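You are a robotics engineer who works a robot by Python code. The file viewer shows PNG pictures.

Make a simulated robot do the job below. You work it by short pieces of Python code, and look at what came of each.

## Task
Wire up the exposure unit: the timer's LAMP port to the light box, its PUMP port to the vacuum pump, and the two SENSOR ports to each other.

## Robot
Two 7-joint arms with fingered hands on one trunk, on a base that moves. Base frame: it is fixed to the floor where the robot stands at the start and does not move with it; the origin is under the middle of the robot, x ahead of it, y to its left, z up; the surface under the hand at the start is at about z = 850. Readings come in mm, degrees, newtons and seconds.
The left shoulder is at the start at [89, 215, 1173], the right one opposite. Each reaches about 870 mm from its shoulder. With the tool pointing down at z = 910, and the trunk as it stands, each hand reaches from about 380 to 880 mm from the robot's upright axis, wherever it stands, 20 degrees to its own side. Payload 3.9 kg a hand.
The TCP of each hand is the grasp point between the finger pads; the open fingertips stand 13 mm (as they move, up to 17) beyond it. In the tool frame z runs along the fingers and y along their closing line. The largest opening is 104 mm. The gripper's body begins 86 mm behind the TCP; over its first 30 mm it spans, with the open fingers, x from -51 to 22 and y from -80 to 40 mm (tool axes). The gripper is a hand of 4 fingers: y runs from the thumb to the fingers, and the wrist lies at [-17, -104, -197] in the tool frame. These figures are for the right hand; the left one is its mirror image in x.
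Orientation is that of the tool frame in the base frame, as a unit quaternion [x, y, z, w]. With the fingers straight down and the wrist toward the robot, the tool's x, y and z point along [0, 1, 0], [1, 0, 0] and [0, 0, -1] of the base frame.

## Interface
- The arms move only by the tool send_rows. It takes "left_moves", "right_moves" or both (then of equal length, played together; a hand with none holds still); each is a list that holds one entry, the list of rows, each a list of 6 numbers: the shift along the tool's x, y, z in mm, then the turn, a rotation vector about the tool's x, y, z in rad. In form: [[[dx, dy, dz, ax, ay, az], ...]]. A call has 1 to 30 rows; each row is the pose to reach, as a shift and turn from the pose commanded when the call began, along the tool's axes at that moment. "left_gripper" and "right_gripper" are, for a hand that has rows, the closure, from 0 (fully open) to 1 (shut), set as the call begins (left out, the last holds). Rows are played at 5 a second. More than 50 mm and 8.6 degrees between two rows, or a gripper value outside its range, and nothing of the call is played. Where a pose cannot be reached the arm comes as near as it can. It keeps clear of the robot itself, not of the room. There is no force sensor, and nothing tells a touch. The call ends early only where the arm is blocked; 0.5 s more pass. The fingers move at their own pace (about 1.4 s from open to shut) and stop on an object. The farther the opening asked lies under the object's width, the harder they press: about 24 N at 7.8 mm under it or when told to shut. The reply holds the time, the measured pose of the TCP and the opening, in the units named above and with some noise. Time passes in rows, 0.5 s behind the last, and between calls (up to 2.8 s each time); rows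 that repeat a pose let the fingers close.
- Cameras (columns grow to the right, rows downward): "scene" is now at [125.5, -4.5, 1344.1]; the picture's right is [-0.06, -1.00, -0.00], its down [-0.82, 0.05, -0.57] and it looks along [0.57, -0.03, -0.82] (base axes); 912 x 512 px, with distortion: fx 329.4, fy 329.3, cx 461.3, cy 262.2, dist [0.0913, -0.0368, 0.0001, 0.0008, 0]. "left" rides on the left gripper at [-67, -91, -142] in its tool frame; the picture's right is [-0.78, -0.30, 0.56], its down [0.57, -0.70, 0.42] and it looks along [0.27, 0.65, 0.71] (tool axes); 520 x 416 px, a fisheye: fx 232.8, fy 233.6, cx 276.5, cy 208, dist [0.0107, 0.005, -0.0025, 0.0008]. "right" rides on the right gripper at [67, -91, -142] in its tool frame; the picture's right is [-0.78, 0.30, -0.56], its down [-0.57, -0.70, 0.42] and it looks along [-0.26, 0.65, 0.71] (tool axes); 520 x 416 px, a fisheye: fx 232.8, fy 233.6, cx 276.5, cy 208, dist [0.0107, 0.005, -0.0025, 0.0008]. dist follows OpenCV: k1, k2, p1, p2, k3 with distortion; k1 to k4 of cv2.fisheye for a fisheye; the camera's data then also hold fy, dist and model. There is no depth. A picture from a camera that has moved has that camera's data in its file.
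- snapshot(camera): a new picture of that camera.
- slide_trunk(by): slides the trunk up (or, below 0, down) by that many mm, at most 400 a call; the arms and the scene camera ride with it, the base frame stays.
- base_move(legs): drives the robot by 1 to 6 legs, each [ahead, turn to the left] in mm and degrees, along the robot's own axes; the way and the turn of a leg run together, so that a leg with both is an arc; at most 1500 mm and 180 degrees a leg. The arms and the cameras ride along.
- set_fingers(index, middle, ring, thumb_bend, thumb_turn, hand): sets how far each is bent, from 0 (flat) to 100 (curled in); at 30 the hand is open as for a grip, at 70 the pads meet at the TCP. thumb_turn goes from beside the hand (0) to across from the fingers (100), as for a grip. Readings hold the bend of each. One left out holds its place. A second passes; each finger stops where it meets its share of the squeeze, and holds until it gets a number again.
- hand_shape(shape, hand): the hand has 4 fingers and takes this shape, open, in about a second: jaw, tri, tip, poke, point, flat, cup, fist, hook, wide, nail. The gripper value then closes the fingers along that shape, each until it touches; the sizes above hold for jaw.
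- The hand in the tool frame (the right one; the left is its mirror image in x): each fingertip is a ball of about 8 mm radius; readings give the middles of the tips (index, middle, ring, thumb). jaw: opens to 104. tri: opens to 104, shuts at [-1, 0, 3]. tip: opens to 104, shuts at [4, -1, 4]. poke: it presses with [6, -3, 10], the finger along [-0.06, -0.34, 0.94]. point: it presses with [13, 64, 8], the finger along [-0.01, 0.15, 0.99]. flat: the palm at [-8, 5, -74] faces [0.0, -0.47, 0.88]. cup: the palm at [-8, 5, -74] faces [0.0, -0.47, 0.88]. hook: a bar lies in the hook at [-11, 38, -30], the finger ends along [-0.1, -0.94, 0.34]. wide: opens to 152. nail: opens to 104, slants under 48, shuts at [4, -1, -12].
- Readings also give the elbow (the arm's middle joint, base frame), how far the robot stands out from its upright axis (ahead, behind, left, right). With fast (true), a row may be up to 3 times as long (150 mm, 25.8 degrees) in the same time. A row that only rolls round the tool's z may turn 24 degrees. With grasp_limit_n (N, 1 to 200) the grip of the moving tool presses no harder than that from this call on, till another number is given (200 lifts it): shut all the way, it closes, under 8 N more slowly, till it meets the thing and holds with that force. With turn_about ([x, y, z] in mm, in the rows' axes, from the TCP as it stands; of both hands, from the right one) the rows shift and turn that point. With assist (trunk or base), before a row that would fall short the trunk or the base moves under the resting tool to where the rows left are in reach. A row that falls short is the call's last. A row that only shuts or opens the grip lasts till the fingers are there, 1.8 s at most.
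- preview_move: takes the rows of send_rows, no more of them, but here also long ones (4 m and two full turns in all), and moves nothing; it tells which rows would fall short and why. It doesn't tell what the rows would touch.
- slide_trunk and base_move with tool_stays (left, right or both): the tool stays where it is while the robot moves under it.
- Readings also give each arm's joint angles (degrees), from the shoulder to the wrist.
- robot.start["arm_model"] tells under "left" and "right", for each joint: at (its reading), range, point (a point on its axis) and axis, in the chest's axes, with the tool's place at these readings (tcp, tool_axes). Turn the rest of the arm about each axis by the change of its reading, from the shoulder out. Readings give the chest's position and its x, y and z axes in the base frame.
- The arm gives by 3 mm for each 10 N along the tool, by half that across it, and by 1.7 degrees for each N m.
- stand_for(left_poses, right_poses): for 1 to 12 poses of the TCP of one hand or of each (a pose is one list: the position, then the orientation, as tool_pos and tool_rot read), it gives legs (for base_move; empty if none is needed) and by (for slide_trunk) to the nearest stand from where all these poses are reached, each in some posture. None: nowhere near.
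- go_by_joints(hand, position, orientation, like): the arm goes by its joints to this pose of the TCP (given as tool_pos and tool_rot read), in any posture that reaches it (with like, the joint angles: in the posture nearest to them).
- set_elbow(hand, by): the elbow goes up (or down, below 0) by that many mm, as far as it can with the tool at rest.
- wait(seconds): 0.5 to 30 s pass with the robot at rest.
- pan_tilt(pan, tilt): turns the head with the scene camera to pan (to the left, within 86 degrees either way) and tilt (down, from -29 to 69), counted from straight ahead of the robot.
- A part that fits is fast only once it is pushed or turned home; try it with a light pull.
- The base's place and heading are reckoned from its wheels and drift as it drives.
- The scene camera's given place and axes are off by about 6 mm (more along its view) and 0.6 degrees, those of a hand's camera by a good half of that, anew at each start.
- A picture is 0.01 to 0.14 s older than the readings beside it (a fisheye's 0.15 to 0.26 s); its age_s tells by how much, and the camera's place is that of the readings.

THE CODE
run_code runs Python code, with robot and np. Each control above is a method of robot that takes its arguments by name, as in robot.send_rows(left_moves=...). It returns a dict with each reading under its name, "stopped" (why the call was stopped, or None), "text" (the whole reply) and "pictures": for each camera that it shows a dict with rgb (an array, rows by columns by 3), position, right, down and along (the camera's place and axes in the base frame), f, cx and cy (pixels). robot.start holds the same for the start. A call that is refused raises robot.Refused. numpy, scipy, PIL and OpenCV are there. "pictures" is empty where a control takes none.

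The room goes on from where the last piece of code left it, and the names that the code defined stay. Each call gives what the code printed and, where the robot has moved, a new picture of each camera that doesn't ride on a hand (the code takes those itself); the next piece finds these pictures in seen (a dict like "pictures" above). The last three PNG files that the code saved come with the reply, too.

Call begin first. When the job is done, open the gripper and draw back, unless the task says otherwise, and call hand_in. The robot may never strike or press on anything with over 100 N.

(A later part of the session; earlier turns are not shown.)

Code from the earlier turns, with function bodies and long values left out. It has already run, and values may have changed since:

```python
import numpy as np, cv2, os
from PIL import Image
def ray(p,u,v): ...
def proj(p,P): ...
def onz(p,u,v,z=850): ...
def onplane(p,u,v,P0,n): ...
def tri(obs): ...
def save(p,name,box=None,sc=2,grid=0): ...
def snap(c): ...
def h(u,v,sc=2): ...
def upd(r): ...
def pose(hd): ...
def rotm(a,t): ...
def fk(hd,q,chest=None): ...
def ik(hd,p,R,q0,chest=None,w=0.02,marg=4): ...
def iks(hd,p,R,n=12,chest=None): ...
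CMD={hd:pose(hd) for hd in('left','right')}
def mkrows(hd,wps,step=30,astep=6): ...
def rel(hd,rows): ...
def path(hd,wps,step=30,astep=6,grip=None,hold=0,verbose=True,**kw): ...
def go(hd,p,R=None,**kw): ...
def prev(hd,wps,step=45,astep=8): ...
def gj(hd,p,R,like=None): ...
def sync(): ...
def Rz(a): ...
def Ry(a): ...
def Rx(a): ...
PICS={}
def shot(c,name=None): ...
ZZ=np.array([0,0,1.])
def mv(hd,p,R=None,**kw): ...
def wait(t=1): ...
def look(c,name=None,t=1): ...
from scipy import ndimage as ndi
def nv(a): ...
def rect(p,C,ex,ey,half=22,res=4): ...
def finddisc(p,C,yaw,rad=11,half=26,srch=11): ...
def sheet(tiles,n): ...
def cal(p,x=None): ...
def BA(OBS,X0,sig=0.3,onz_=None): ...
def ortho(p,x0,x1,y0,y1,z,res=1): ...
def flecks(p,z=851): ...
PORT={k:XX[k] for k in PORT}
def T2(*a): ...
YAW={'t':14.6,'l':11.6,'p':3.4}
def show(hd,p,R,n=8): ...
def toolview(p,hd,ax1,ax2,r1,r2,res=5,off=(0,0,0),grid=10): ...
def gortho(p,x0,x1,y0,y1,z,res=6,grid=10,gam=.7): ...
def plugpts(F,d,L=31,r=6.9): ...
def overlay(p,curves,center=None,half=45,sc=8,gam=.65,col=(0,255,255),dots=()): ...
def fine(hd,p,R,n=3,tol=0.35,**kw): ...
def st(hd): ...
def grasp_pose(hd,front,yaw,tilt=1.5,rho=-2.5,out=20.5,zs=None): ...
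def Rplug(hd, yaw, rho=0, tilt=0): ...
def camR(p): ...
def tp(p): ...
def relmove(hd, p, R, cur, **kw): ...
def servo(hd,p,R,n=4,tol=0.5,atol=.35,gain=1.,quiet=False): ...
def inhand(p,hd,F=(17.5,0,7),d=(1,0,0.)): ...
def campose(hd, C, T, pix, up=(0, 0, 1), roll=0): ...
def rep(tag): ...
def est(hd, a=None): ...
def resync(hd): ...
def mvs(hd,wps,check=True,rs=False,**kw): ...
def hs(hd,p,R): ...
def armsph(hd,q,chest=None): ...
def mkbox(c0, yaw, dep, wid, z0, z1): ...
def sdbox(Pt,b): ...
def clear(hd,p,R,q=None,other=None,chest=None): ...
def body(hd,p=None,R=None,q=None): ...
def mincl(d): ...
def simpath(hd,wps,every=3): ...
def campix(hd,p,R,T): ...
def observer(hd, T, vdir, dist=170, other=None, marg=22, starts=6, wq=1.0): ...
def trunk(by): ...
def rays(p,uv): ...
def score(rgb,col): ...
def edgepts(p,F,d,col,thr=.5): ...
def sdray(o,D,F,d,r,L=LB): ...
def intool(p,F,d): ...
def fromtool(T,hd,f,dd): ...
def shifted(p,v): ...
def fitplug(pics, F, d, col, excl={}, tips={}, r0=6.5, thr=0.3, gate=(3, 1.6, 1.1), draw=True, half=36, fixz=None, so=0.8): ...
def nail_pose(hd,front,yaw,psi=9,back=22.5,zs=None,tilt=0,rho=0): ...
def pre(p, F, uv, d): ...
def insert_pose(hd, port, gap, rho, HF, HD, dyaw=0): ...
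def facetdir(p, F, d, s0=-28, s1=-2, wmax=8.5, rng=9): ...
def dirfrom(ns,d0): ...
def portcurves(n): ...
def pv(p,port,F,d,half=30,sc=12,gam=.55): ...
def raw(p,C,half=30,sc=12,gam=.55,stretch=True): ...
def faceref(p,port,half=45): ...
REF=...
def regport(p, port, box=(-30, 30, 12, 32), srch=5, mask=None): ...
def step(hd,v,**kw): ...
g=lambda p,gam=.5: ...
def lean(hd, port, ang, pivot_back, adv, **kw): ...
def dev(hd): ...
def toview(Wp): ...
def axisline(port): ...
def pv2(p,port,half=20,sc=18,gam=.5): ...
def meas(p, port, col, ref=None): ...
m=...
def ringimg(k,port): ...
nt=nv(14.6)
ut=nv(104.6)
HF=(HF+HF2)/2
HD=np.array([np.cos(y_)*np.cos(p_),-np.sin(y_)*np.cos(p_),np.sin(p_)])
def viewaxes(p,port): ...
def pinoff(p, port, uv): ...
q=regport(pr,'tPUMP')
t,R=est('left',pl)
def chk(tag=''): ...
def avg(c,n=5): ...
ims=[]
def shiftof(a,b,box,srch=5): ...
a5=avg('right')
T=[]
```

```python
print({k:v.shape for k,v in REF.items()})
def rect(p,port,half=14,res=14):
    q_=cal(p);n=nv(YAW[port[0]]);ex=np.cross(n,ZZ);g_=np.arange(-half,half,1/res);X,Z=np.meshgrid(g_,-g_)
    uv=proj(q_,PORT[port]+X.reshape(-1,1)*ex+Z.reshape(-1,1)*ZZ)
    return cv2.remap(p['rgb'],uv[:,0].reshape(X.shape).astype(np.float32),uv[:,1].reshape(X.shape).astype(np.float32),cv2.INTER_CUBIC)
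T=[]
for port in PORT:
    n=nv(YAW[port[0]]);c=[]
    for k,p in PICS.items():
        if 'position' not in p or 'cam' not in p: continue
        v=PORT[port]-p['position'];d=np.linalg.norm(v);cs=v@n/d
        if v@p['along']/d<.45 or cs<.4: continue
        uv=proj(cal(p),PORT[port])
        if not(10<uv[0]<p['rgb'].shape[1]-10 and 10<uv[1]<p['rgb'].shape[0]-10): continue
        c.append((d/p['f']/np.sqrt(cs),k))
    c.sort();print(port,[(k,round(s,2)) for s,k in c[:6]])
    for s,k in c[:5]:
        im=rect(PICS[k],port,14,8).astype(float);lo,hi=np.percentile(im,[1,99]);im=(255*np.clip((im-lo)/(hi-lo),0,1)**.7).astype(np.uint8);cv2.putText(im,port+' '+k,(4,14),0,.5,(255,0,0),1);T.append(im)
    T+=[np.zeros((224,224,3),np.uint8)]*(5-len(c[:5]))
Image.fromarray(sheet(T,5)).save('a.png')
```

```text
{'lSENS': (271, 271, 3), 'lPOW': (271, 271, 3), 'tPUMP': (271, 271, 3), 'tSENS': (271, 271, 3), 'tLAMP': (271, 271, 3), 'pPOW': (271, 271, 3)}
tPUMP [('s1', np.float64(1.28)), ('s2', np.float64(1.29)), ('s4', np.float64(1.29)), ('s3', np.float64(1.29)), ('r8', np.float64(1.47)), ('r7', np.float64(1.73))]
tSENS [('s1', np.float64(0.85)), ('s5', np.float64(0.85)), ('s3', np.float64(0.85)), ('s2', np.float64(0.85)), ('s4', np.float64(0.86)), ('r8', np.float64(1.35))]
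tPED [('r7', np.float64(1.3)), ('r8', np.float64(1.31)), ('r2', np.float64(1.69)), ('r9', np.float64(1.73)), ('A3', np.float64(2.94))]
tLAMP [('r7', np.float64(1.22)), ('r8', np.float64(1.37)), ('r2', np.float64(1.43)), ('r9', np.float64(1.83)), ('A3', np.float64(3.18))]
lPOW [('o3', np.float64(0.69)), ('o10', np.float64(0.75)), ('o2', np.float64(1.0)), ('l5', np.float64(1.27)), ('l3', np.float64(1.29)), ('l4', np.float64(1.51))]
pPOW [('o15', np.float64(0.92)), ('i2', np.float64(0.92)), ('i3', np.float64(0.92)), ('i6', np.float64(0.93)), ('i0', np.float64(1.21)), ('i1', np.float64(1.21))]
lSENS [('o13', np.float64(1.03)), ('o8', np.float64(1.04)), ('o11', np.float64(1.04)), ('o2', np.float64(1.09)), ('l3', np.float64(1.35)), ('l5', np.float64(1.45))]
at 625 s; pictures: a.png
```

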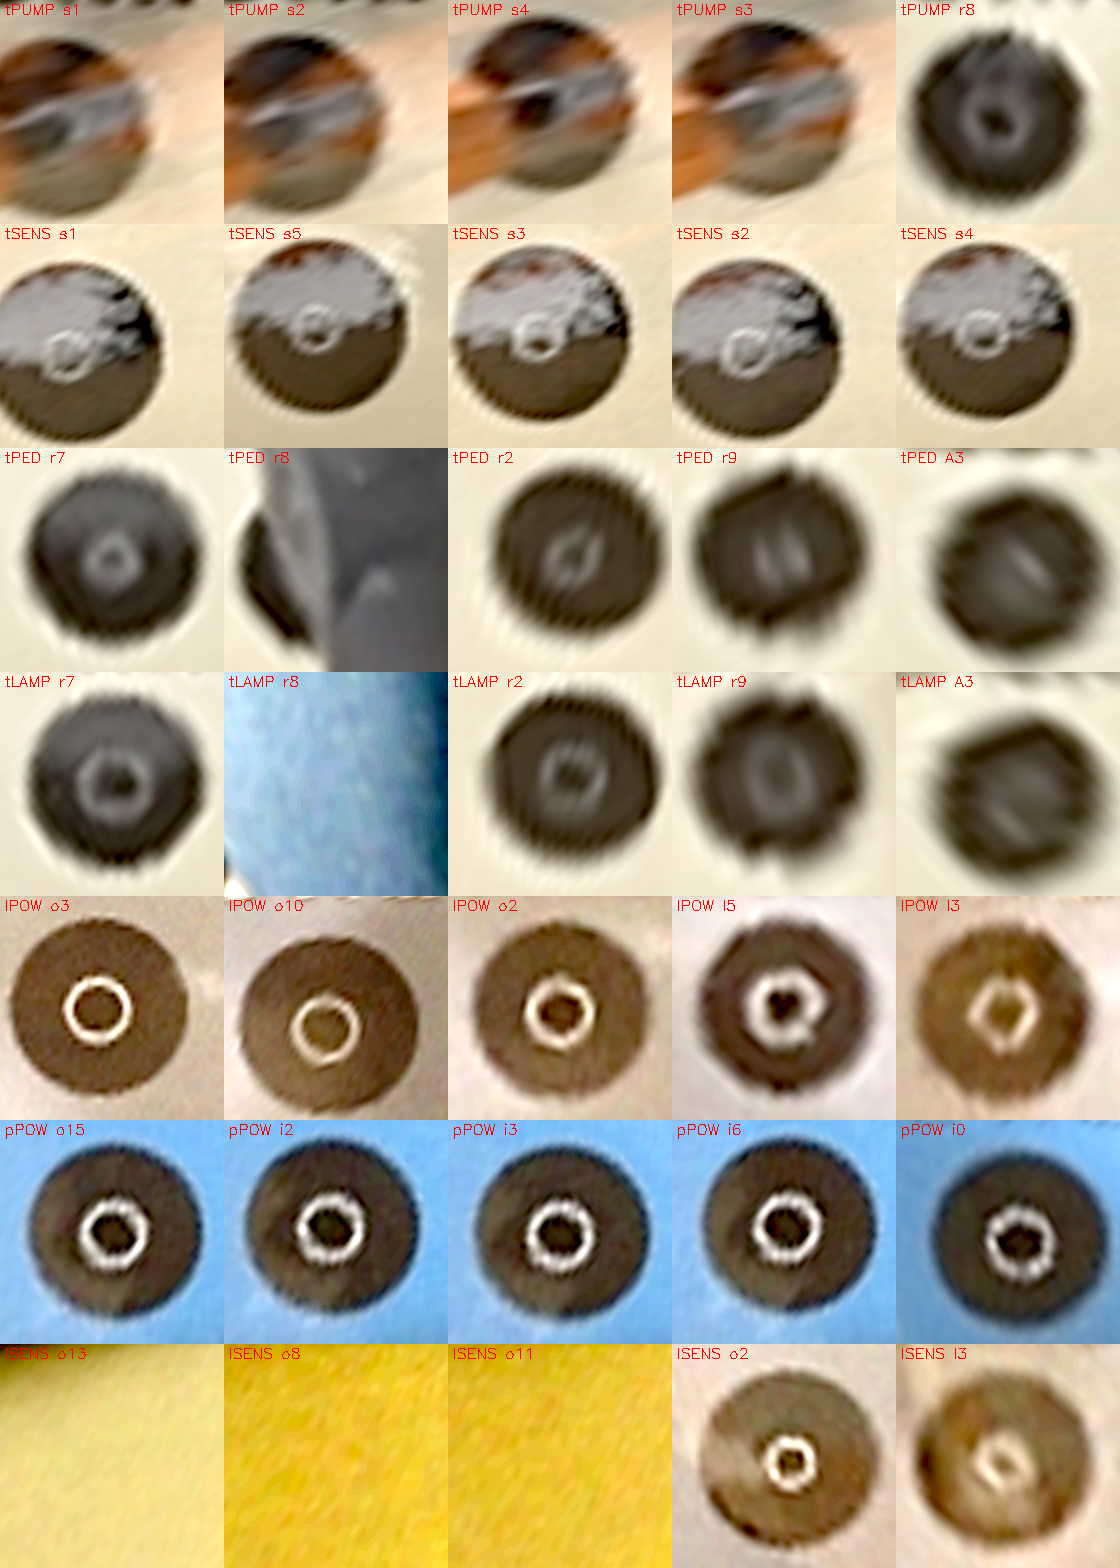

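```python
REFP=PICS['s4']
def depth():
    a=avg('right',3);s1=np.array(shiftof(REFP,a,(128,18,160,66))[:2])*.35+np.array(shiftof(REFP,a,(60,70,97,98))[:2])*.65
    s2=np.array(shiftof(REFP,a,(140,99,172,128),srch=9)[:2]);s3=shiftof(REFP,a,(245,52,268,86))
    e=proj(cal(REFP),PORT['tPUMP']-21*nt)-proj(cal(REFP),PORT['tPUMP']-20*nt);r=s2-s1
    dv,dr=dev('left');out=r@e/(e@e);lat=(r[0]*e[1]-r[1]*e[0])/(e@e)
    print('out %.2f lat %.2f | dev along %.1f side %.1f up %.1f | body %.2f timer %.2f'%(out,lat,dv@nt,dv@ut,dv[2],s3[1],s1[1]-s3[1]));ims.append(raw(dict(q,rgb=a['rgb']),PORT['tPUMP']-10*nt,half=24,sc=8));return out,dv@nt
ims=[];depth()
for i in range(6):
    step('left',-.7*nt,step=.35);wait(.5);o_,d_=depth()
    if o_>3.2:break
print('in again')
for i in range(12):
    step('left',.8*nt,step=.4);wait(.5);o_,d_=depth()
    if d_<-4.0:break
Image.fromarray(sheet(ims,4)).save('a.png')
```

```text
out 0.81 lat 0.27 | dev along 1.6 side 0.8 up -1.3 | body 2.50 timer 0.44
out 1.92 lat 0.84 | dev along 1.1 side 1.0 up -0.8 | body 2.17 timer 0.44
out 4.49 lat 1.10 | dev along 0.4 side 2.7 up -1.6 | body 1.33 timer 0.28
in again
out 4.34 lat 1.05 | dev along -0.2 side 2.6 up -1.6 | body 1.33 timer 0.28
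out 3.83 lat 0.88 | dev along -0.8 side 2.3 up -1.9 | body 1.17 timer 0.33
out 3.67 lat 0.60 | dev along -1.9 side 1.1 up -1.6 | body 1.33 timer 0.28
out 2.54 lat 0.50 | dev along -1.3 side 1.5 up -0.7 | body 1.17 timer 0.27
out 2.37 lat 0.60 | dev along -1.4 side 1.5 up -1.8 | body 1.00 timer 0.17
out 2.32 lat 0.42 | dev along -2.1 side 1.2 up -1.4 | body 1.00 timer 0.17
out 2.18 lat 0.36 | dev along -2.7 side 1.4 up -1.5 | body 1.00 timer 0.00
out 1.67 lat 0.58 | dev along -2.9 side 1.2 up -1.0 | body 0.67 timer 0.00
out 1.26 lat 0.62 | dev along -3.3 side 1.1 up -1.0 | body 0.50 timer 0.00
out 1.01 lat 0.13 | dev along -3.9 side 1.5 up -0.9 | body 0.50 timer 0.00
out 0.63 lat -0.66 | dev along -3.2 side 1.4 up 0.2 | body 0.33 timer -0.10
out 0.42 lat -0.38 | dev along -3.9 side 1.1 up -0.0 | body 0.17 timer -0.11
at 643 s; pictures: scene, a.png
```

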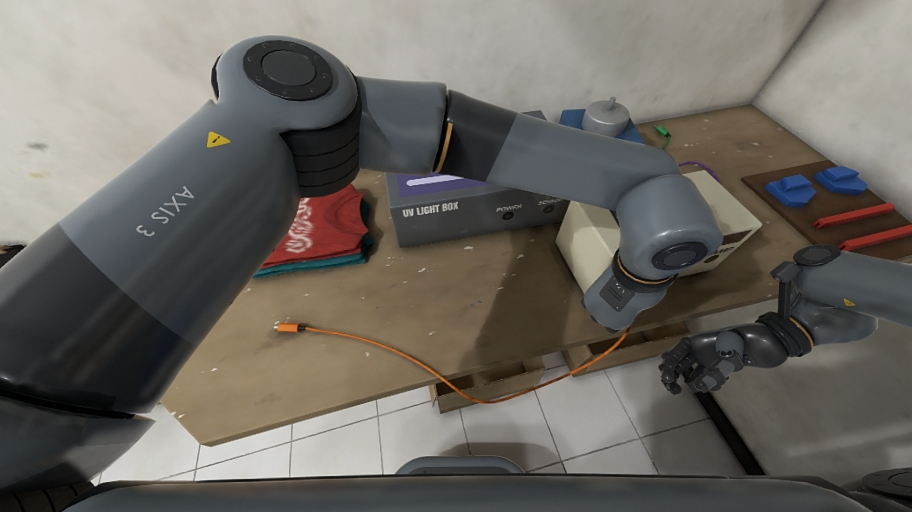

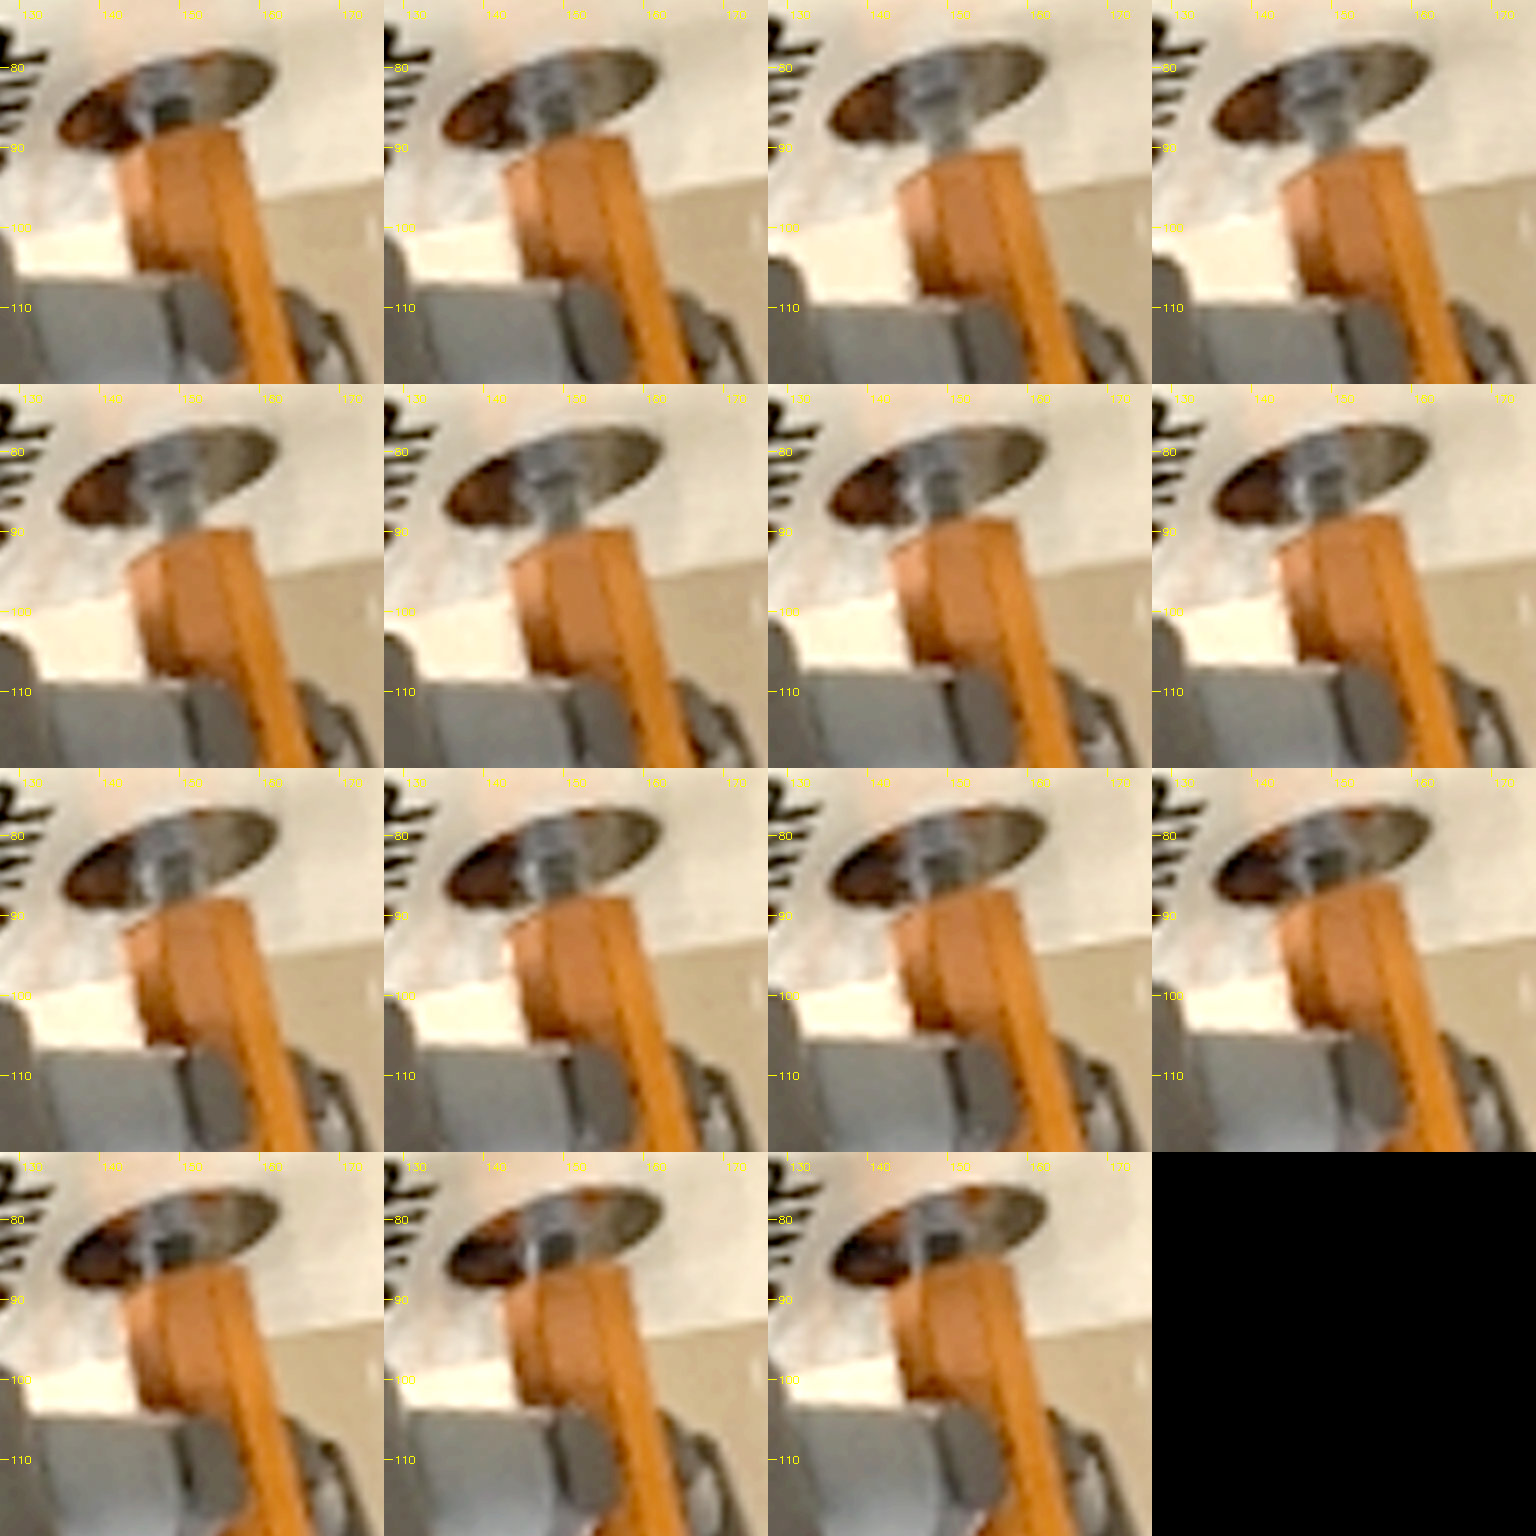

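```python
ims=[]
p0,R0=CMD['left'];p0=p0-0.5*nt;Pv=PORT['tPUMP']+2*nt
def swing(yaw,pit,adv=0):
    Q=rotm(ZZ,np.radians(yaw))@rotm(ut,-np.radians(pit));go('left',Pv+Q@(p0-Pv)+adv*nt,Q@R0,verbose=False,step=.6,astep=.7);wait(.5);print('yaw',yaw,'lean',pit,end=': ');return depth()
for y_,p_ in[(3,0),(6,0),(0,0),(-3,0),(-6,0),(0,0),(0,-3),(0,3)]:
    o_,d_=swing(y_,p_)
    if o_<-1: break
Image.fromarray(sheet(ims,4)).save('a.png')
```

```text
yaw 3 lean 0: out -0.12 lat 0.08 | dev along -3.9 side 3.0 up -0.7 | body 0.50 timer 0.00
yaw 6 lean 0: out -1.49 lat 0.97 | dev along -3.9 side 0.4 up -0.2 | body 0.50 timer -0.11
at 647 s; pictures: scene, a.png
```

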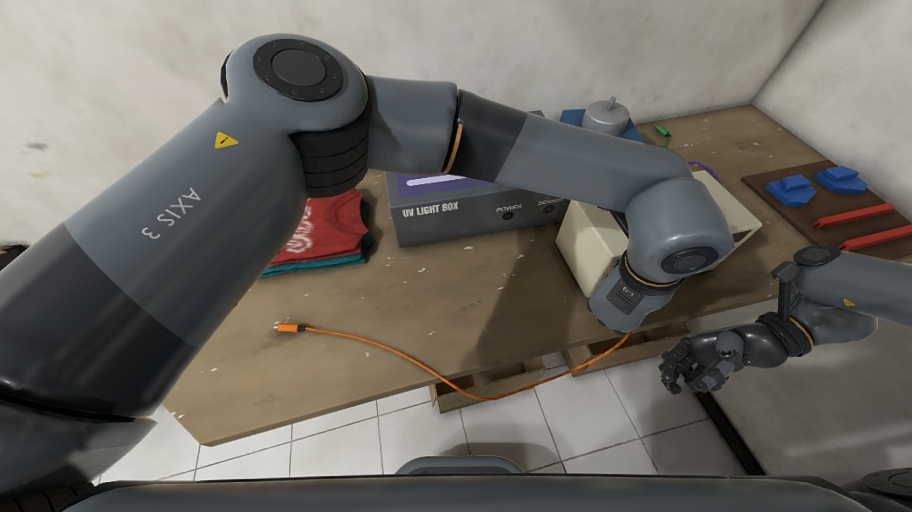

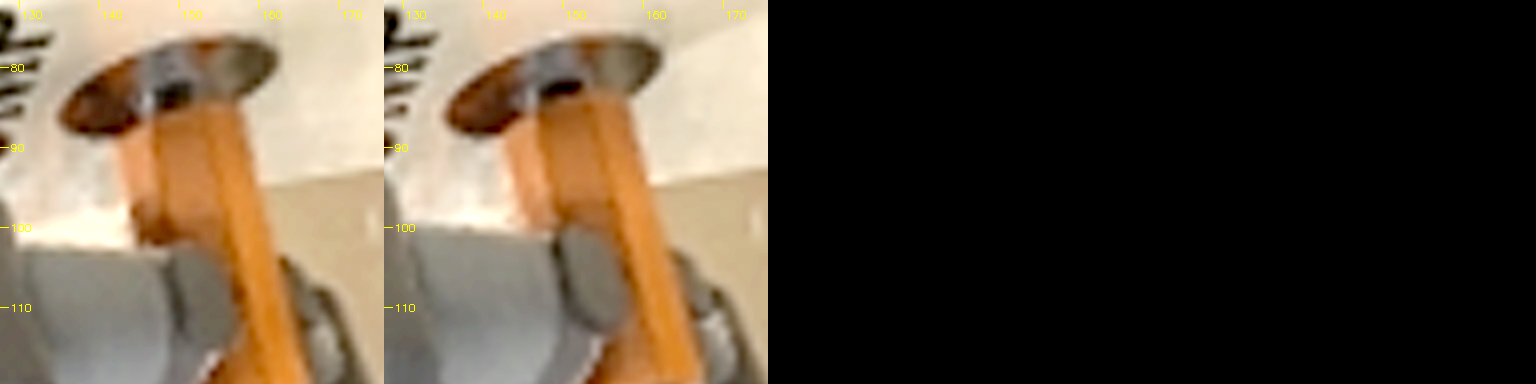

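```python
def edge(a):
    s1=np.array(shiftof(REFP,a,(128,18,160,66))[:2])*.35+np.array(shiftof(REFP,a,(60,70,97,98))[:2])*.65
    v=np.arange(78,96,.1);pr=0
    for du in(-1,0,1,2,3): pr=pr+np.stack([ndi.map_coordinates(a['rgb'][...,k].astype(float),[v+s1[1]-.25*du,151+du+s1[0]+(v-84)*.2],order=3) for k in range(3)],-1)/5
    sc=(pr[:,0]-pr[:,2]);i=np.gradient(ndi.gaussian_filter1d(sc,4))[20:].argmax()+20;return v[i]
def depth():
    a=avg('right',3);s3=shiftof(REFP,a,(245,52,268,86));dv,dr=dev('left');e=edge(a)
    print('edge %.2f | dev along %.1f side %.1f up %.1f | body %.2f timer %.2f'%(e,dv@nt,dv@ut,dv[2],s3[1],shiftof(REFP,a,(60,70,97,98))[1]-s3[1]));ims.append(raw(dict(q,rgb=a['rgb']),PORT['tPUMP']-10*nt,half=24,sc=8));return e,dv@nt
print('ref',edge(REFP),edge(PICS['s1']),edge(PICS['s3']));ims=[];depth()
for y_,p_ in[(9,0),(6,-3),(6,3),(3,0),(6,0)]:
    o_,d_=swing(y_,p_,.5)
Image.fromarray(sheet(ims,3)).save('a.png')
```

```text
ref 84.09999999999965 84.9999999999996 84.19999999999965
edge 83.20 | dev along -3.9 side 0.4 up -0.2 | body 0.50 timer -0.17
yaw 9 lean 0: edge 82.50 | dev along -4.1 side 1.2 up 0.0 | body 0.33 timer 0.17
yaw 6 lean -3: edge 83.10 | dev along -4.7 side 1.8 up -0.4 | body 0.33 timer 0.00
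yaw 6 lean 3: edge 82.50 | dev along -3.3 side 1.5 up 0.2 | body 0.33 timer -0.16
yaw 3 lean 0: edge 82.40 | dev along -4.7 side 1.1 up -0.9 | body 0.50 timer -0.17
yaw 6 lean 0: edge 81.60 | dev along -3.4 side 0.5 up -0.4 | body 0.67 timer 0.00
at 657 s; pictures: scene, a.png
```

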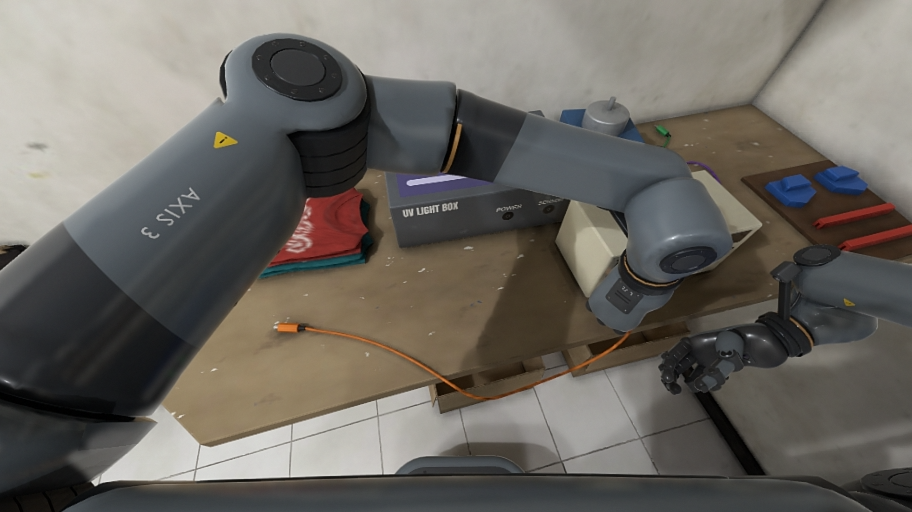

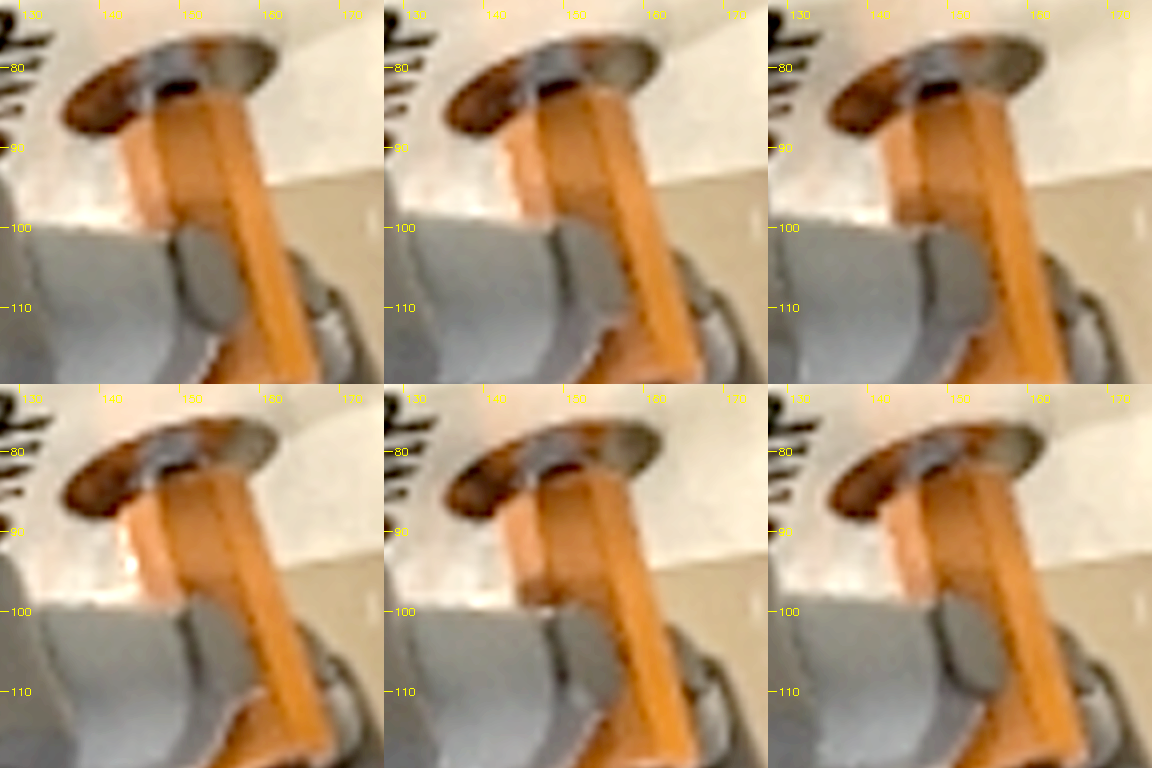

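```python
ims=[];adv=1.0
for y_,p_ in[(9,1),(6,3),(3,1),(6,-1),(9,1),(6,3),(3,1),(6,0)]:
    o_,d_=swing(y_,p_,adv)
    if d_>-4.0: adv+=min(.8,d_+4.2)
print(adv)
Image.fromarray(sheet(ims,4)).save('a.png')
```

```text
yaw 9 lean 1: edge 81.00 | dev along -3.6 side 0.6 up 0.6 | body 0.50 timer -0.17
yaw 6 lean 3: edge 81.20 | dev along -3.6 side 0.6 up -0.8 | body 0.17 timer -0.17
yaw 3 lean 1: edge 81.40 | dev along -3.8 side 1.5 up -0.7 | body 0.67 timer -0.17
yaw 6 lean -1: edge 81.00 | dev along -4.0 side 1.3 up 0.4 | body 0.33 timer 0.00
yaw 9 lean 1: edge 80.40 | dev along -3.5 side 1.0 up -0.1 | body 0.50 timer -0.17
yaw 6 lean 3: edge 80.70 | dev along -4.0 side 1.8 up -1.1 | body 0.33 timer -0.16
yaw 3 lean 1: edge 80.70 | dev along -4.0 side 1.0 up 0.2 | body 0.50 timer -0.17
yaw 6 lean 0: edge 80.60 | dev along -3.9 side 0.8 up -0.5 | body 0.33 timer 0.00
4.083047536974941
at 673 s; pictures: scene, a.png
```

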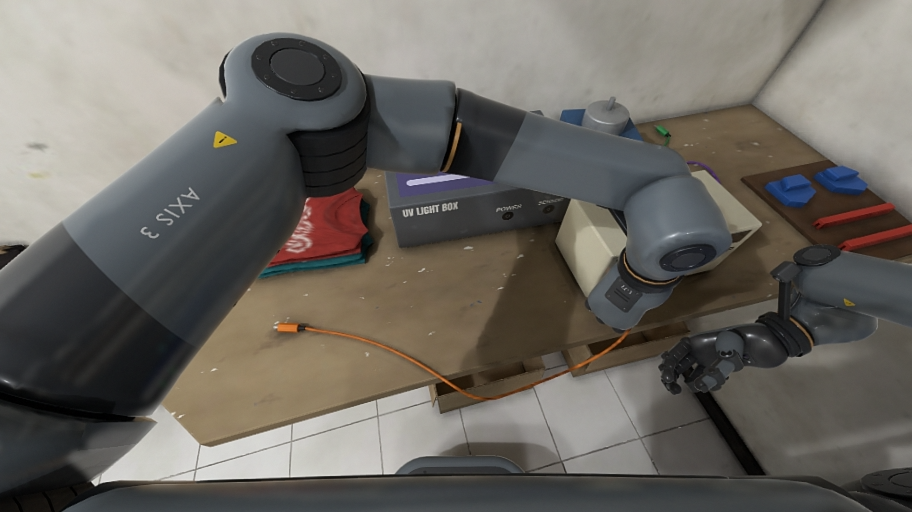

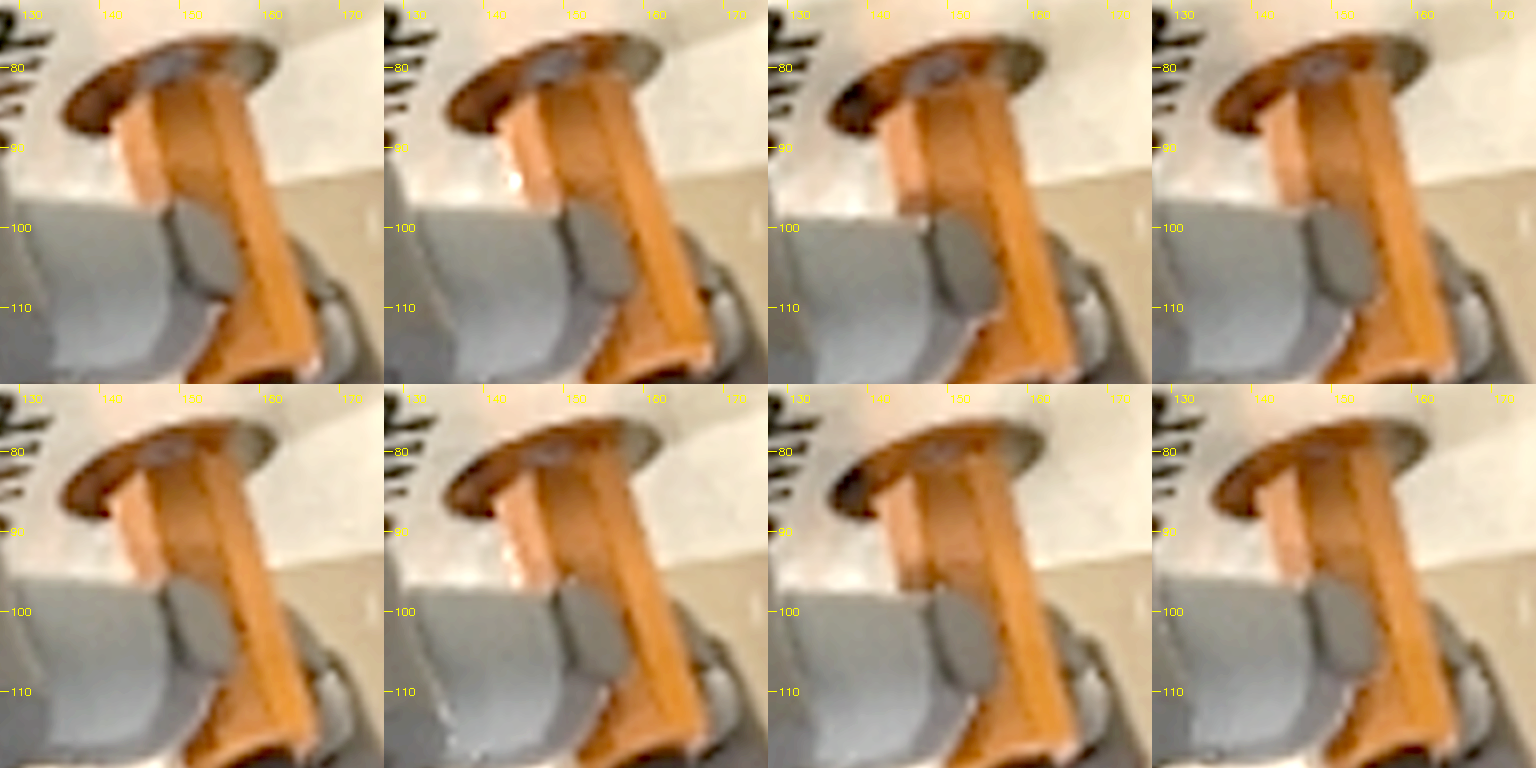

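```python
ims=[];adv=4.4
for y_,p_ in[(9,0),(7,3),(4,1),(7,-2),(10,0),(7,2),(4,0),(7,0)]:
    o_,d_=swing(y_,p_,adv)
    if d_>-4.3: adv+=min(.4,d_+4.4)
print(adv);st('left')
Image.fromarray(sheet(ims,4)).save('a.png')
a=avg('right');im=(255*(a['rgb']/255.)**.55).astype(np.uint8);save(im,'b.png',box=(30,60,180,170),sc=9,grid=10)
```

```text
yaw 9 lean 0: edge 85.60 | dev along -4.6 side 1.9 up -0.1 | body 0.50 timer 0.00
yaw 7 lean 3: edge 86.80 | dev along -4.2 side -0.0 up 0.1 | body 0.50 timer -0.17
yaw 4 lean 1: edge 86.20 | dev along -3.4 side 1.0 up 0.1 | body 0.50 timer -0.17
yaw 7 lean -2: edge 85.90 | dev along -3.0 side 1.8 up 0.4 | body 0.50 timer -0.67
yaw 10 lean 0: edge 86.30 | dev along -4.1 side 2.2 up 0.2 | body 0.17 timer -0.84
yaw 7 lean 2: edge 82.50 | dev along -4.4 side 2.2 up 0.7 | body 0.17 timer -0.67
yaw 4 lean 0: edge 86.60 | dev along -3.5 side 1.5 up -0.1 | body 0.50 timer -0.83
yaw 7 lean 0: edge 86.90 | dev along -4.1 side 2.8 up -0.2 | body 0.00 timer -1.00
6.460253719935398
left [ 387. -259.  891.] w 2.1 [[-9.0, 7.1, -11.9], [10.8, -1.5, -58.1], [29.5, -4.4, -65.2], [0.5, -13.7, -13.1]] [75.0, 100.0, 100.0, 50.0, 100.0]
at 688 s; pictures: scene, a.png, b.png
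```

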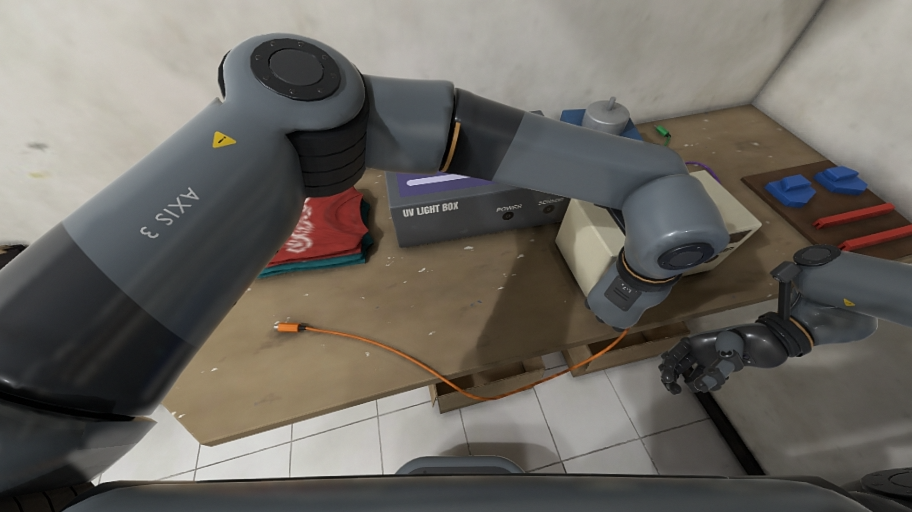

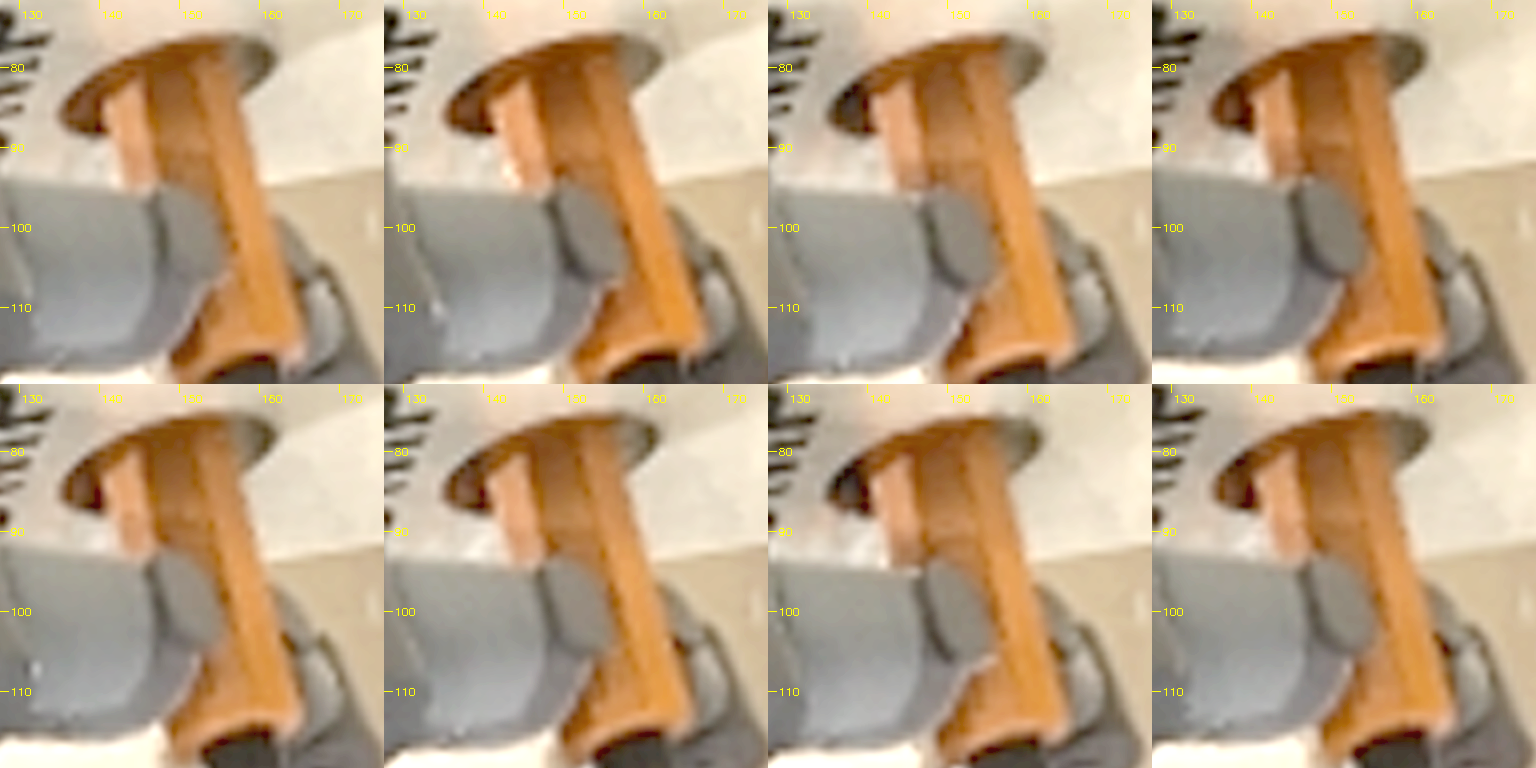

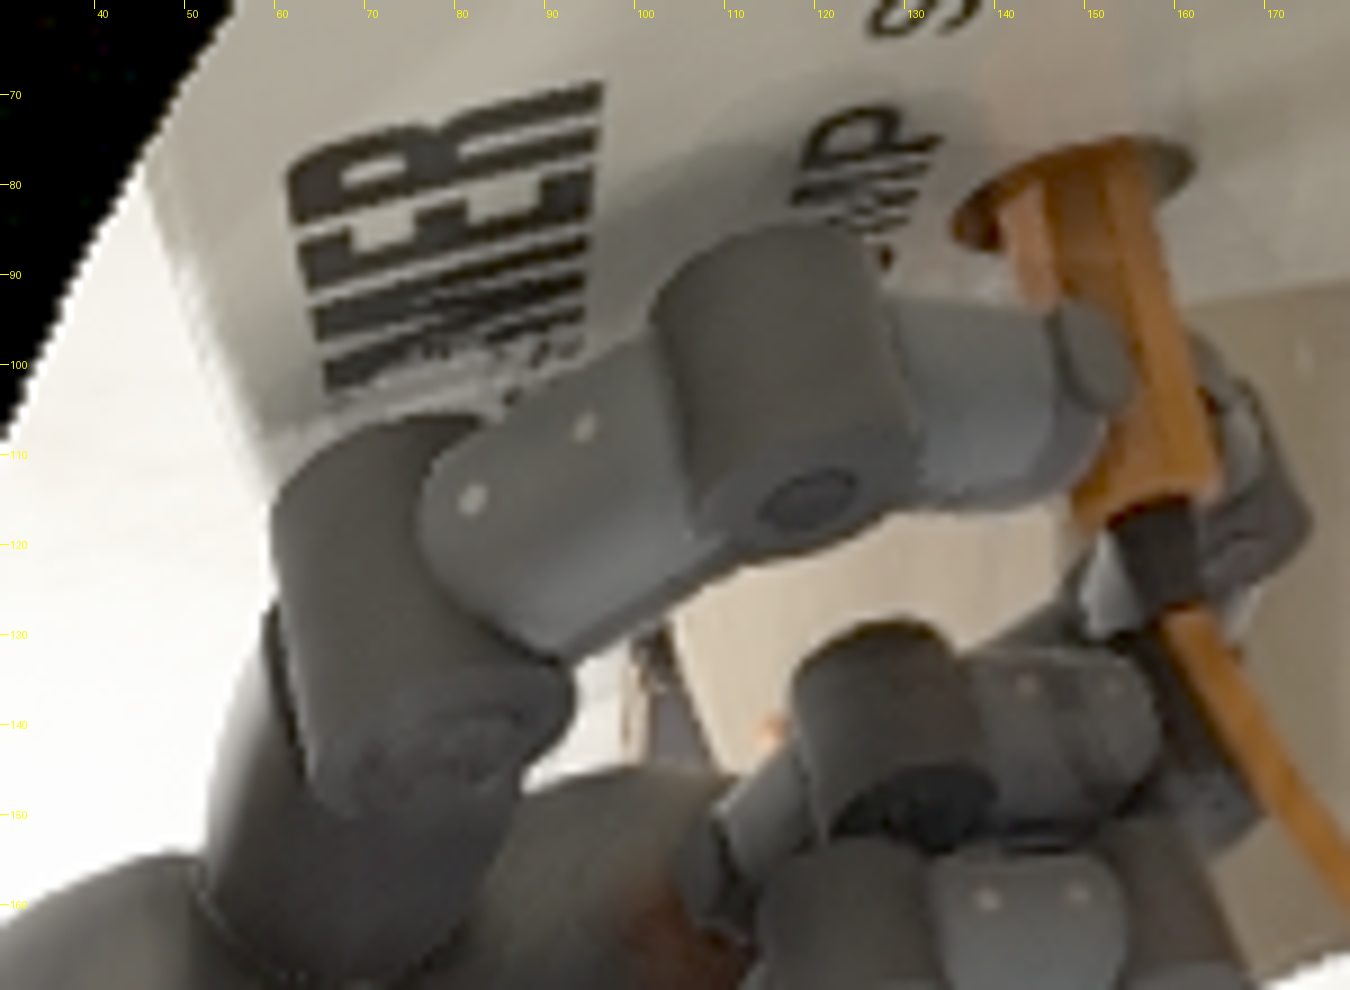

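```python
ims=[]
T_in=est('left');
for dx in(-2,-2,-1,-1):
    step('left',dx*nt,step=.5);wait(.5);depth()
step('left',1.6*nt,step=.5);wait(.3);depth();T_in2=est('left');a_hold=avg('right')
go('left',CMD['left'][0],hold=4,grip=0.8,verbose=False);wait(.5);depth();st('left');a_free=avg('right')
Image.fromarray(sheet(ims,3)).save('a.png')
Image.fromarray(np.hstack([raw(dict(q,rgb=x['rgb']),PORT['tPUMP']-15*nt,half=35,sc=11) for x in(a_hold,a_free)])).save('b.png')
t,R=T_in2;m=np.array([-1,1,1]);print('axis in tool',m*(R.T@nt),'shoulder in tool',m*(R.T@(PORT['tPUMP']+2*nt-t)))
```

```text
edge 86.70 | dev along -2.2 side 1.9 up -0.4 | body 0.50 timer -0.83
edge 81.80 | dev along -0.9 side 1.4 up 0.4 | body 0.83 timer -0.66
edge 81.40 | dev along 0.0 side 1.3 up 0.5 | body 0.83 timer -0.66
edge 85.20 | dev along 0.5 side 1.1 up 0.1 | body 1.83 timer -0.50
Traceback (most recent call last):
  File "code112", line 5, in <module>
    step('left',1.6*nt,step=.5);wait(.3);depth();T_in2=est('left');a_hold=avg('right')
                                ~~~~^^^^
  File "code14", line 12, in wait
    def wait(t=1): return upd(robot.wait(seconds=t))
                              ~~~~~~~~~~^^^^^^^^^^^
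Refused: 0.3 is not a number from 0.5 to 30
at 696 s; pictures: scene
```

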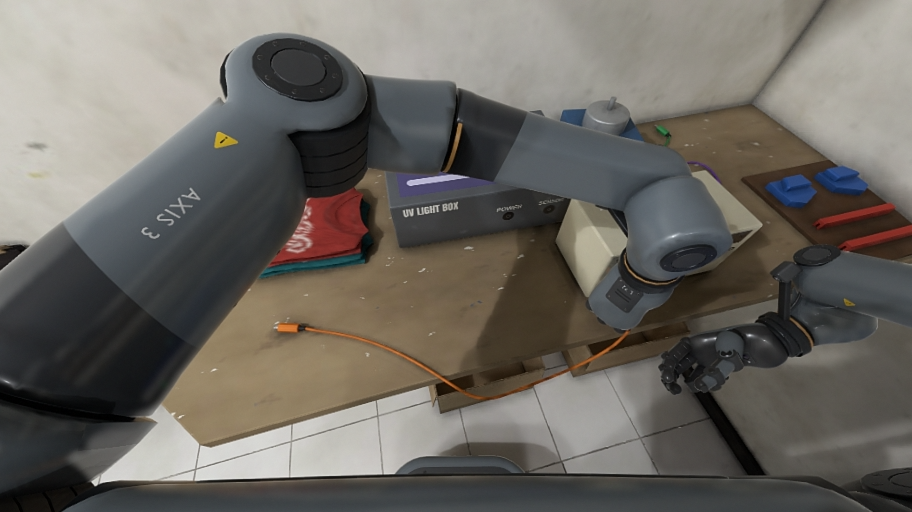

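```python
wait(.5);depth();T_in2=est('left');a_hold=avg('right')
Image.fromarray(sheet(ims,3)).save('a.png')
t,R=T_in2;m=np.array([-1,1,1]);print('axis in tool',m*(R.T@nt),'shoulder in tool',m*(R.T@(PORT['tPUMP']+2*nt-t)))
```

```text
edge 85.40 | dev along -1.5 side 0.5 up -0.5 | body 1.17 timer -0.67
axis in tool [ 0.9 -0.3  0.3] shoulder in tool [23.5 -8.3 -3.1]
at 697 s; pictures: scene, a.png
```

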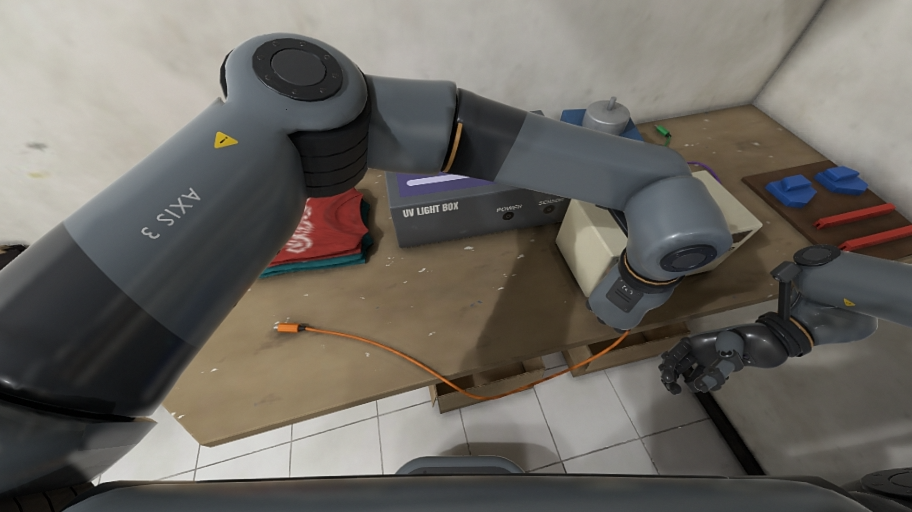

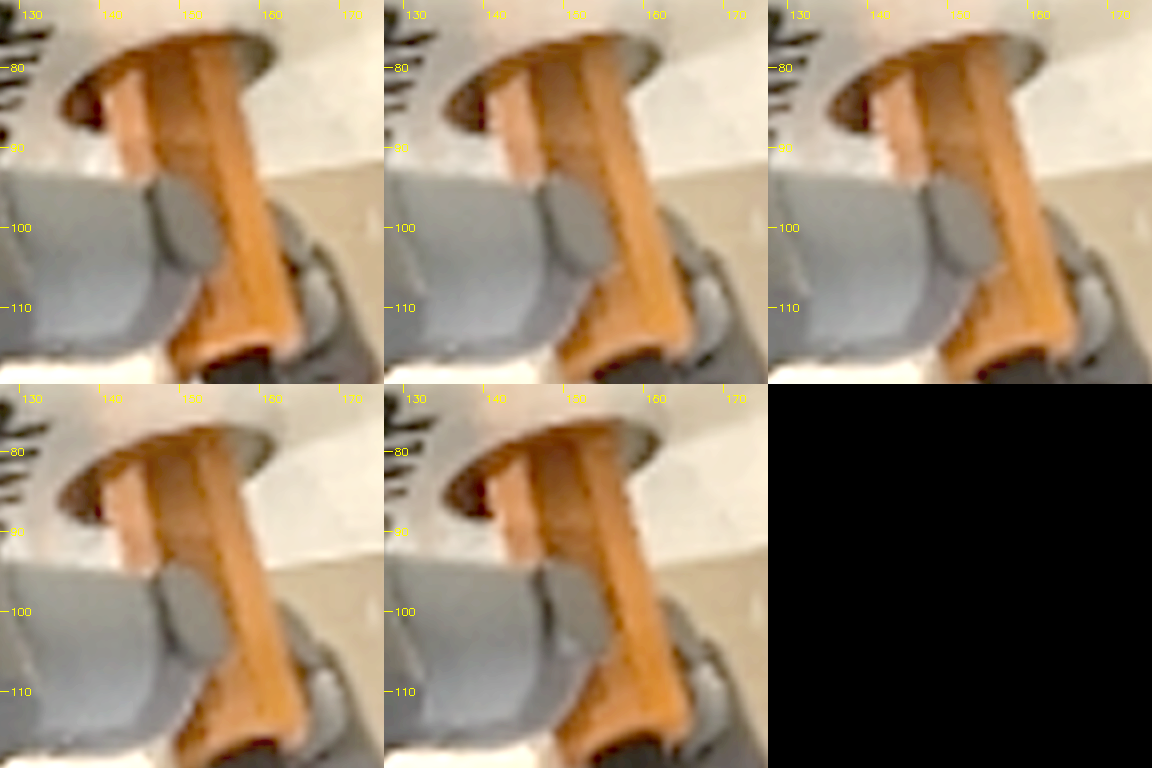

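```python
step('left',-.7*nt,step=.5)
go('left',CMD['left'][0],hold=5,grip=0.78,verbose=False);wait(.5);st('left');a_free=avg('right')
p,R=CMD['left']
mvs('left',[(p-3*nt,None),(p-6*nt-15*R[:,2],None),(p-25*nt-45*R[:,2],None)],step=4,verbose=False)
a2=avg('right');PICS['s6']=a2
Image.fromarray(np.hstack([raw(dict(q,rgb=x['rgb']),PORT['tPUMP']-15*nt,half=35,sc=8) for x in(a_hold,a_free,a2)])).save('b.png')
al=look('left','s6l');save(al,'a.png')
```

```text
left [ 385.6 -261.5  891.1] w 23.1 [[-9.0, 18.0, -11.8], [11.1, -2.9, -44.7], [30.9, -6.8, -53.7], [-0.6, -19.9, -13.1]] [72.0, 93.0, 95.0, 50.0, 100.0]
at 705 s; pictures: scene, b.png, a.png
```

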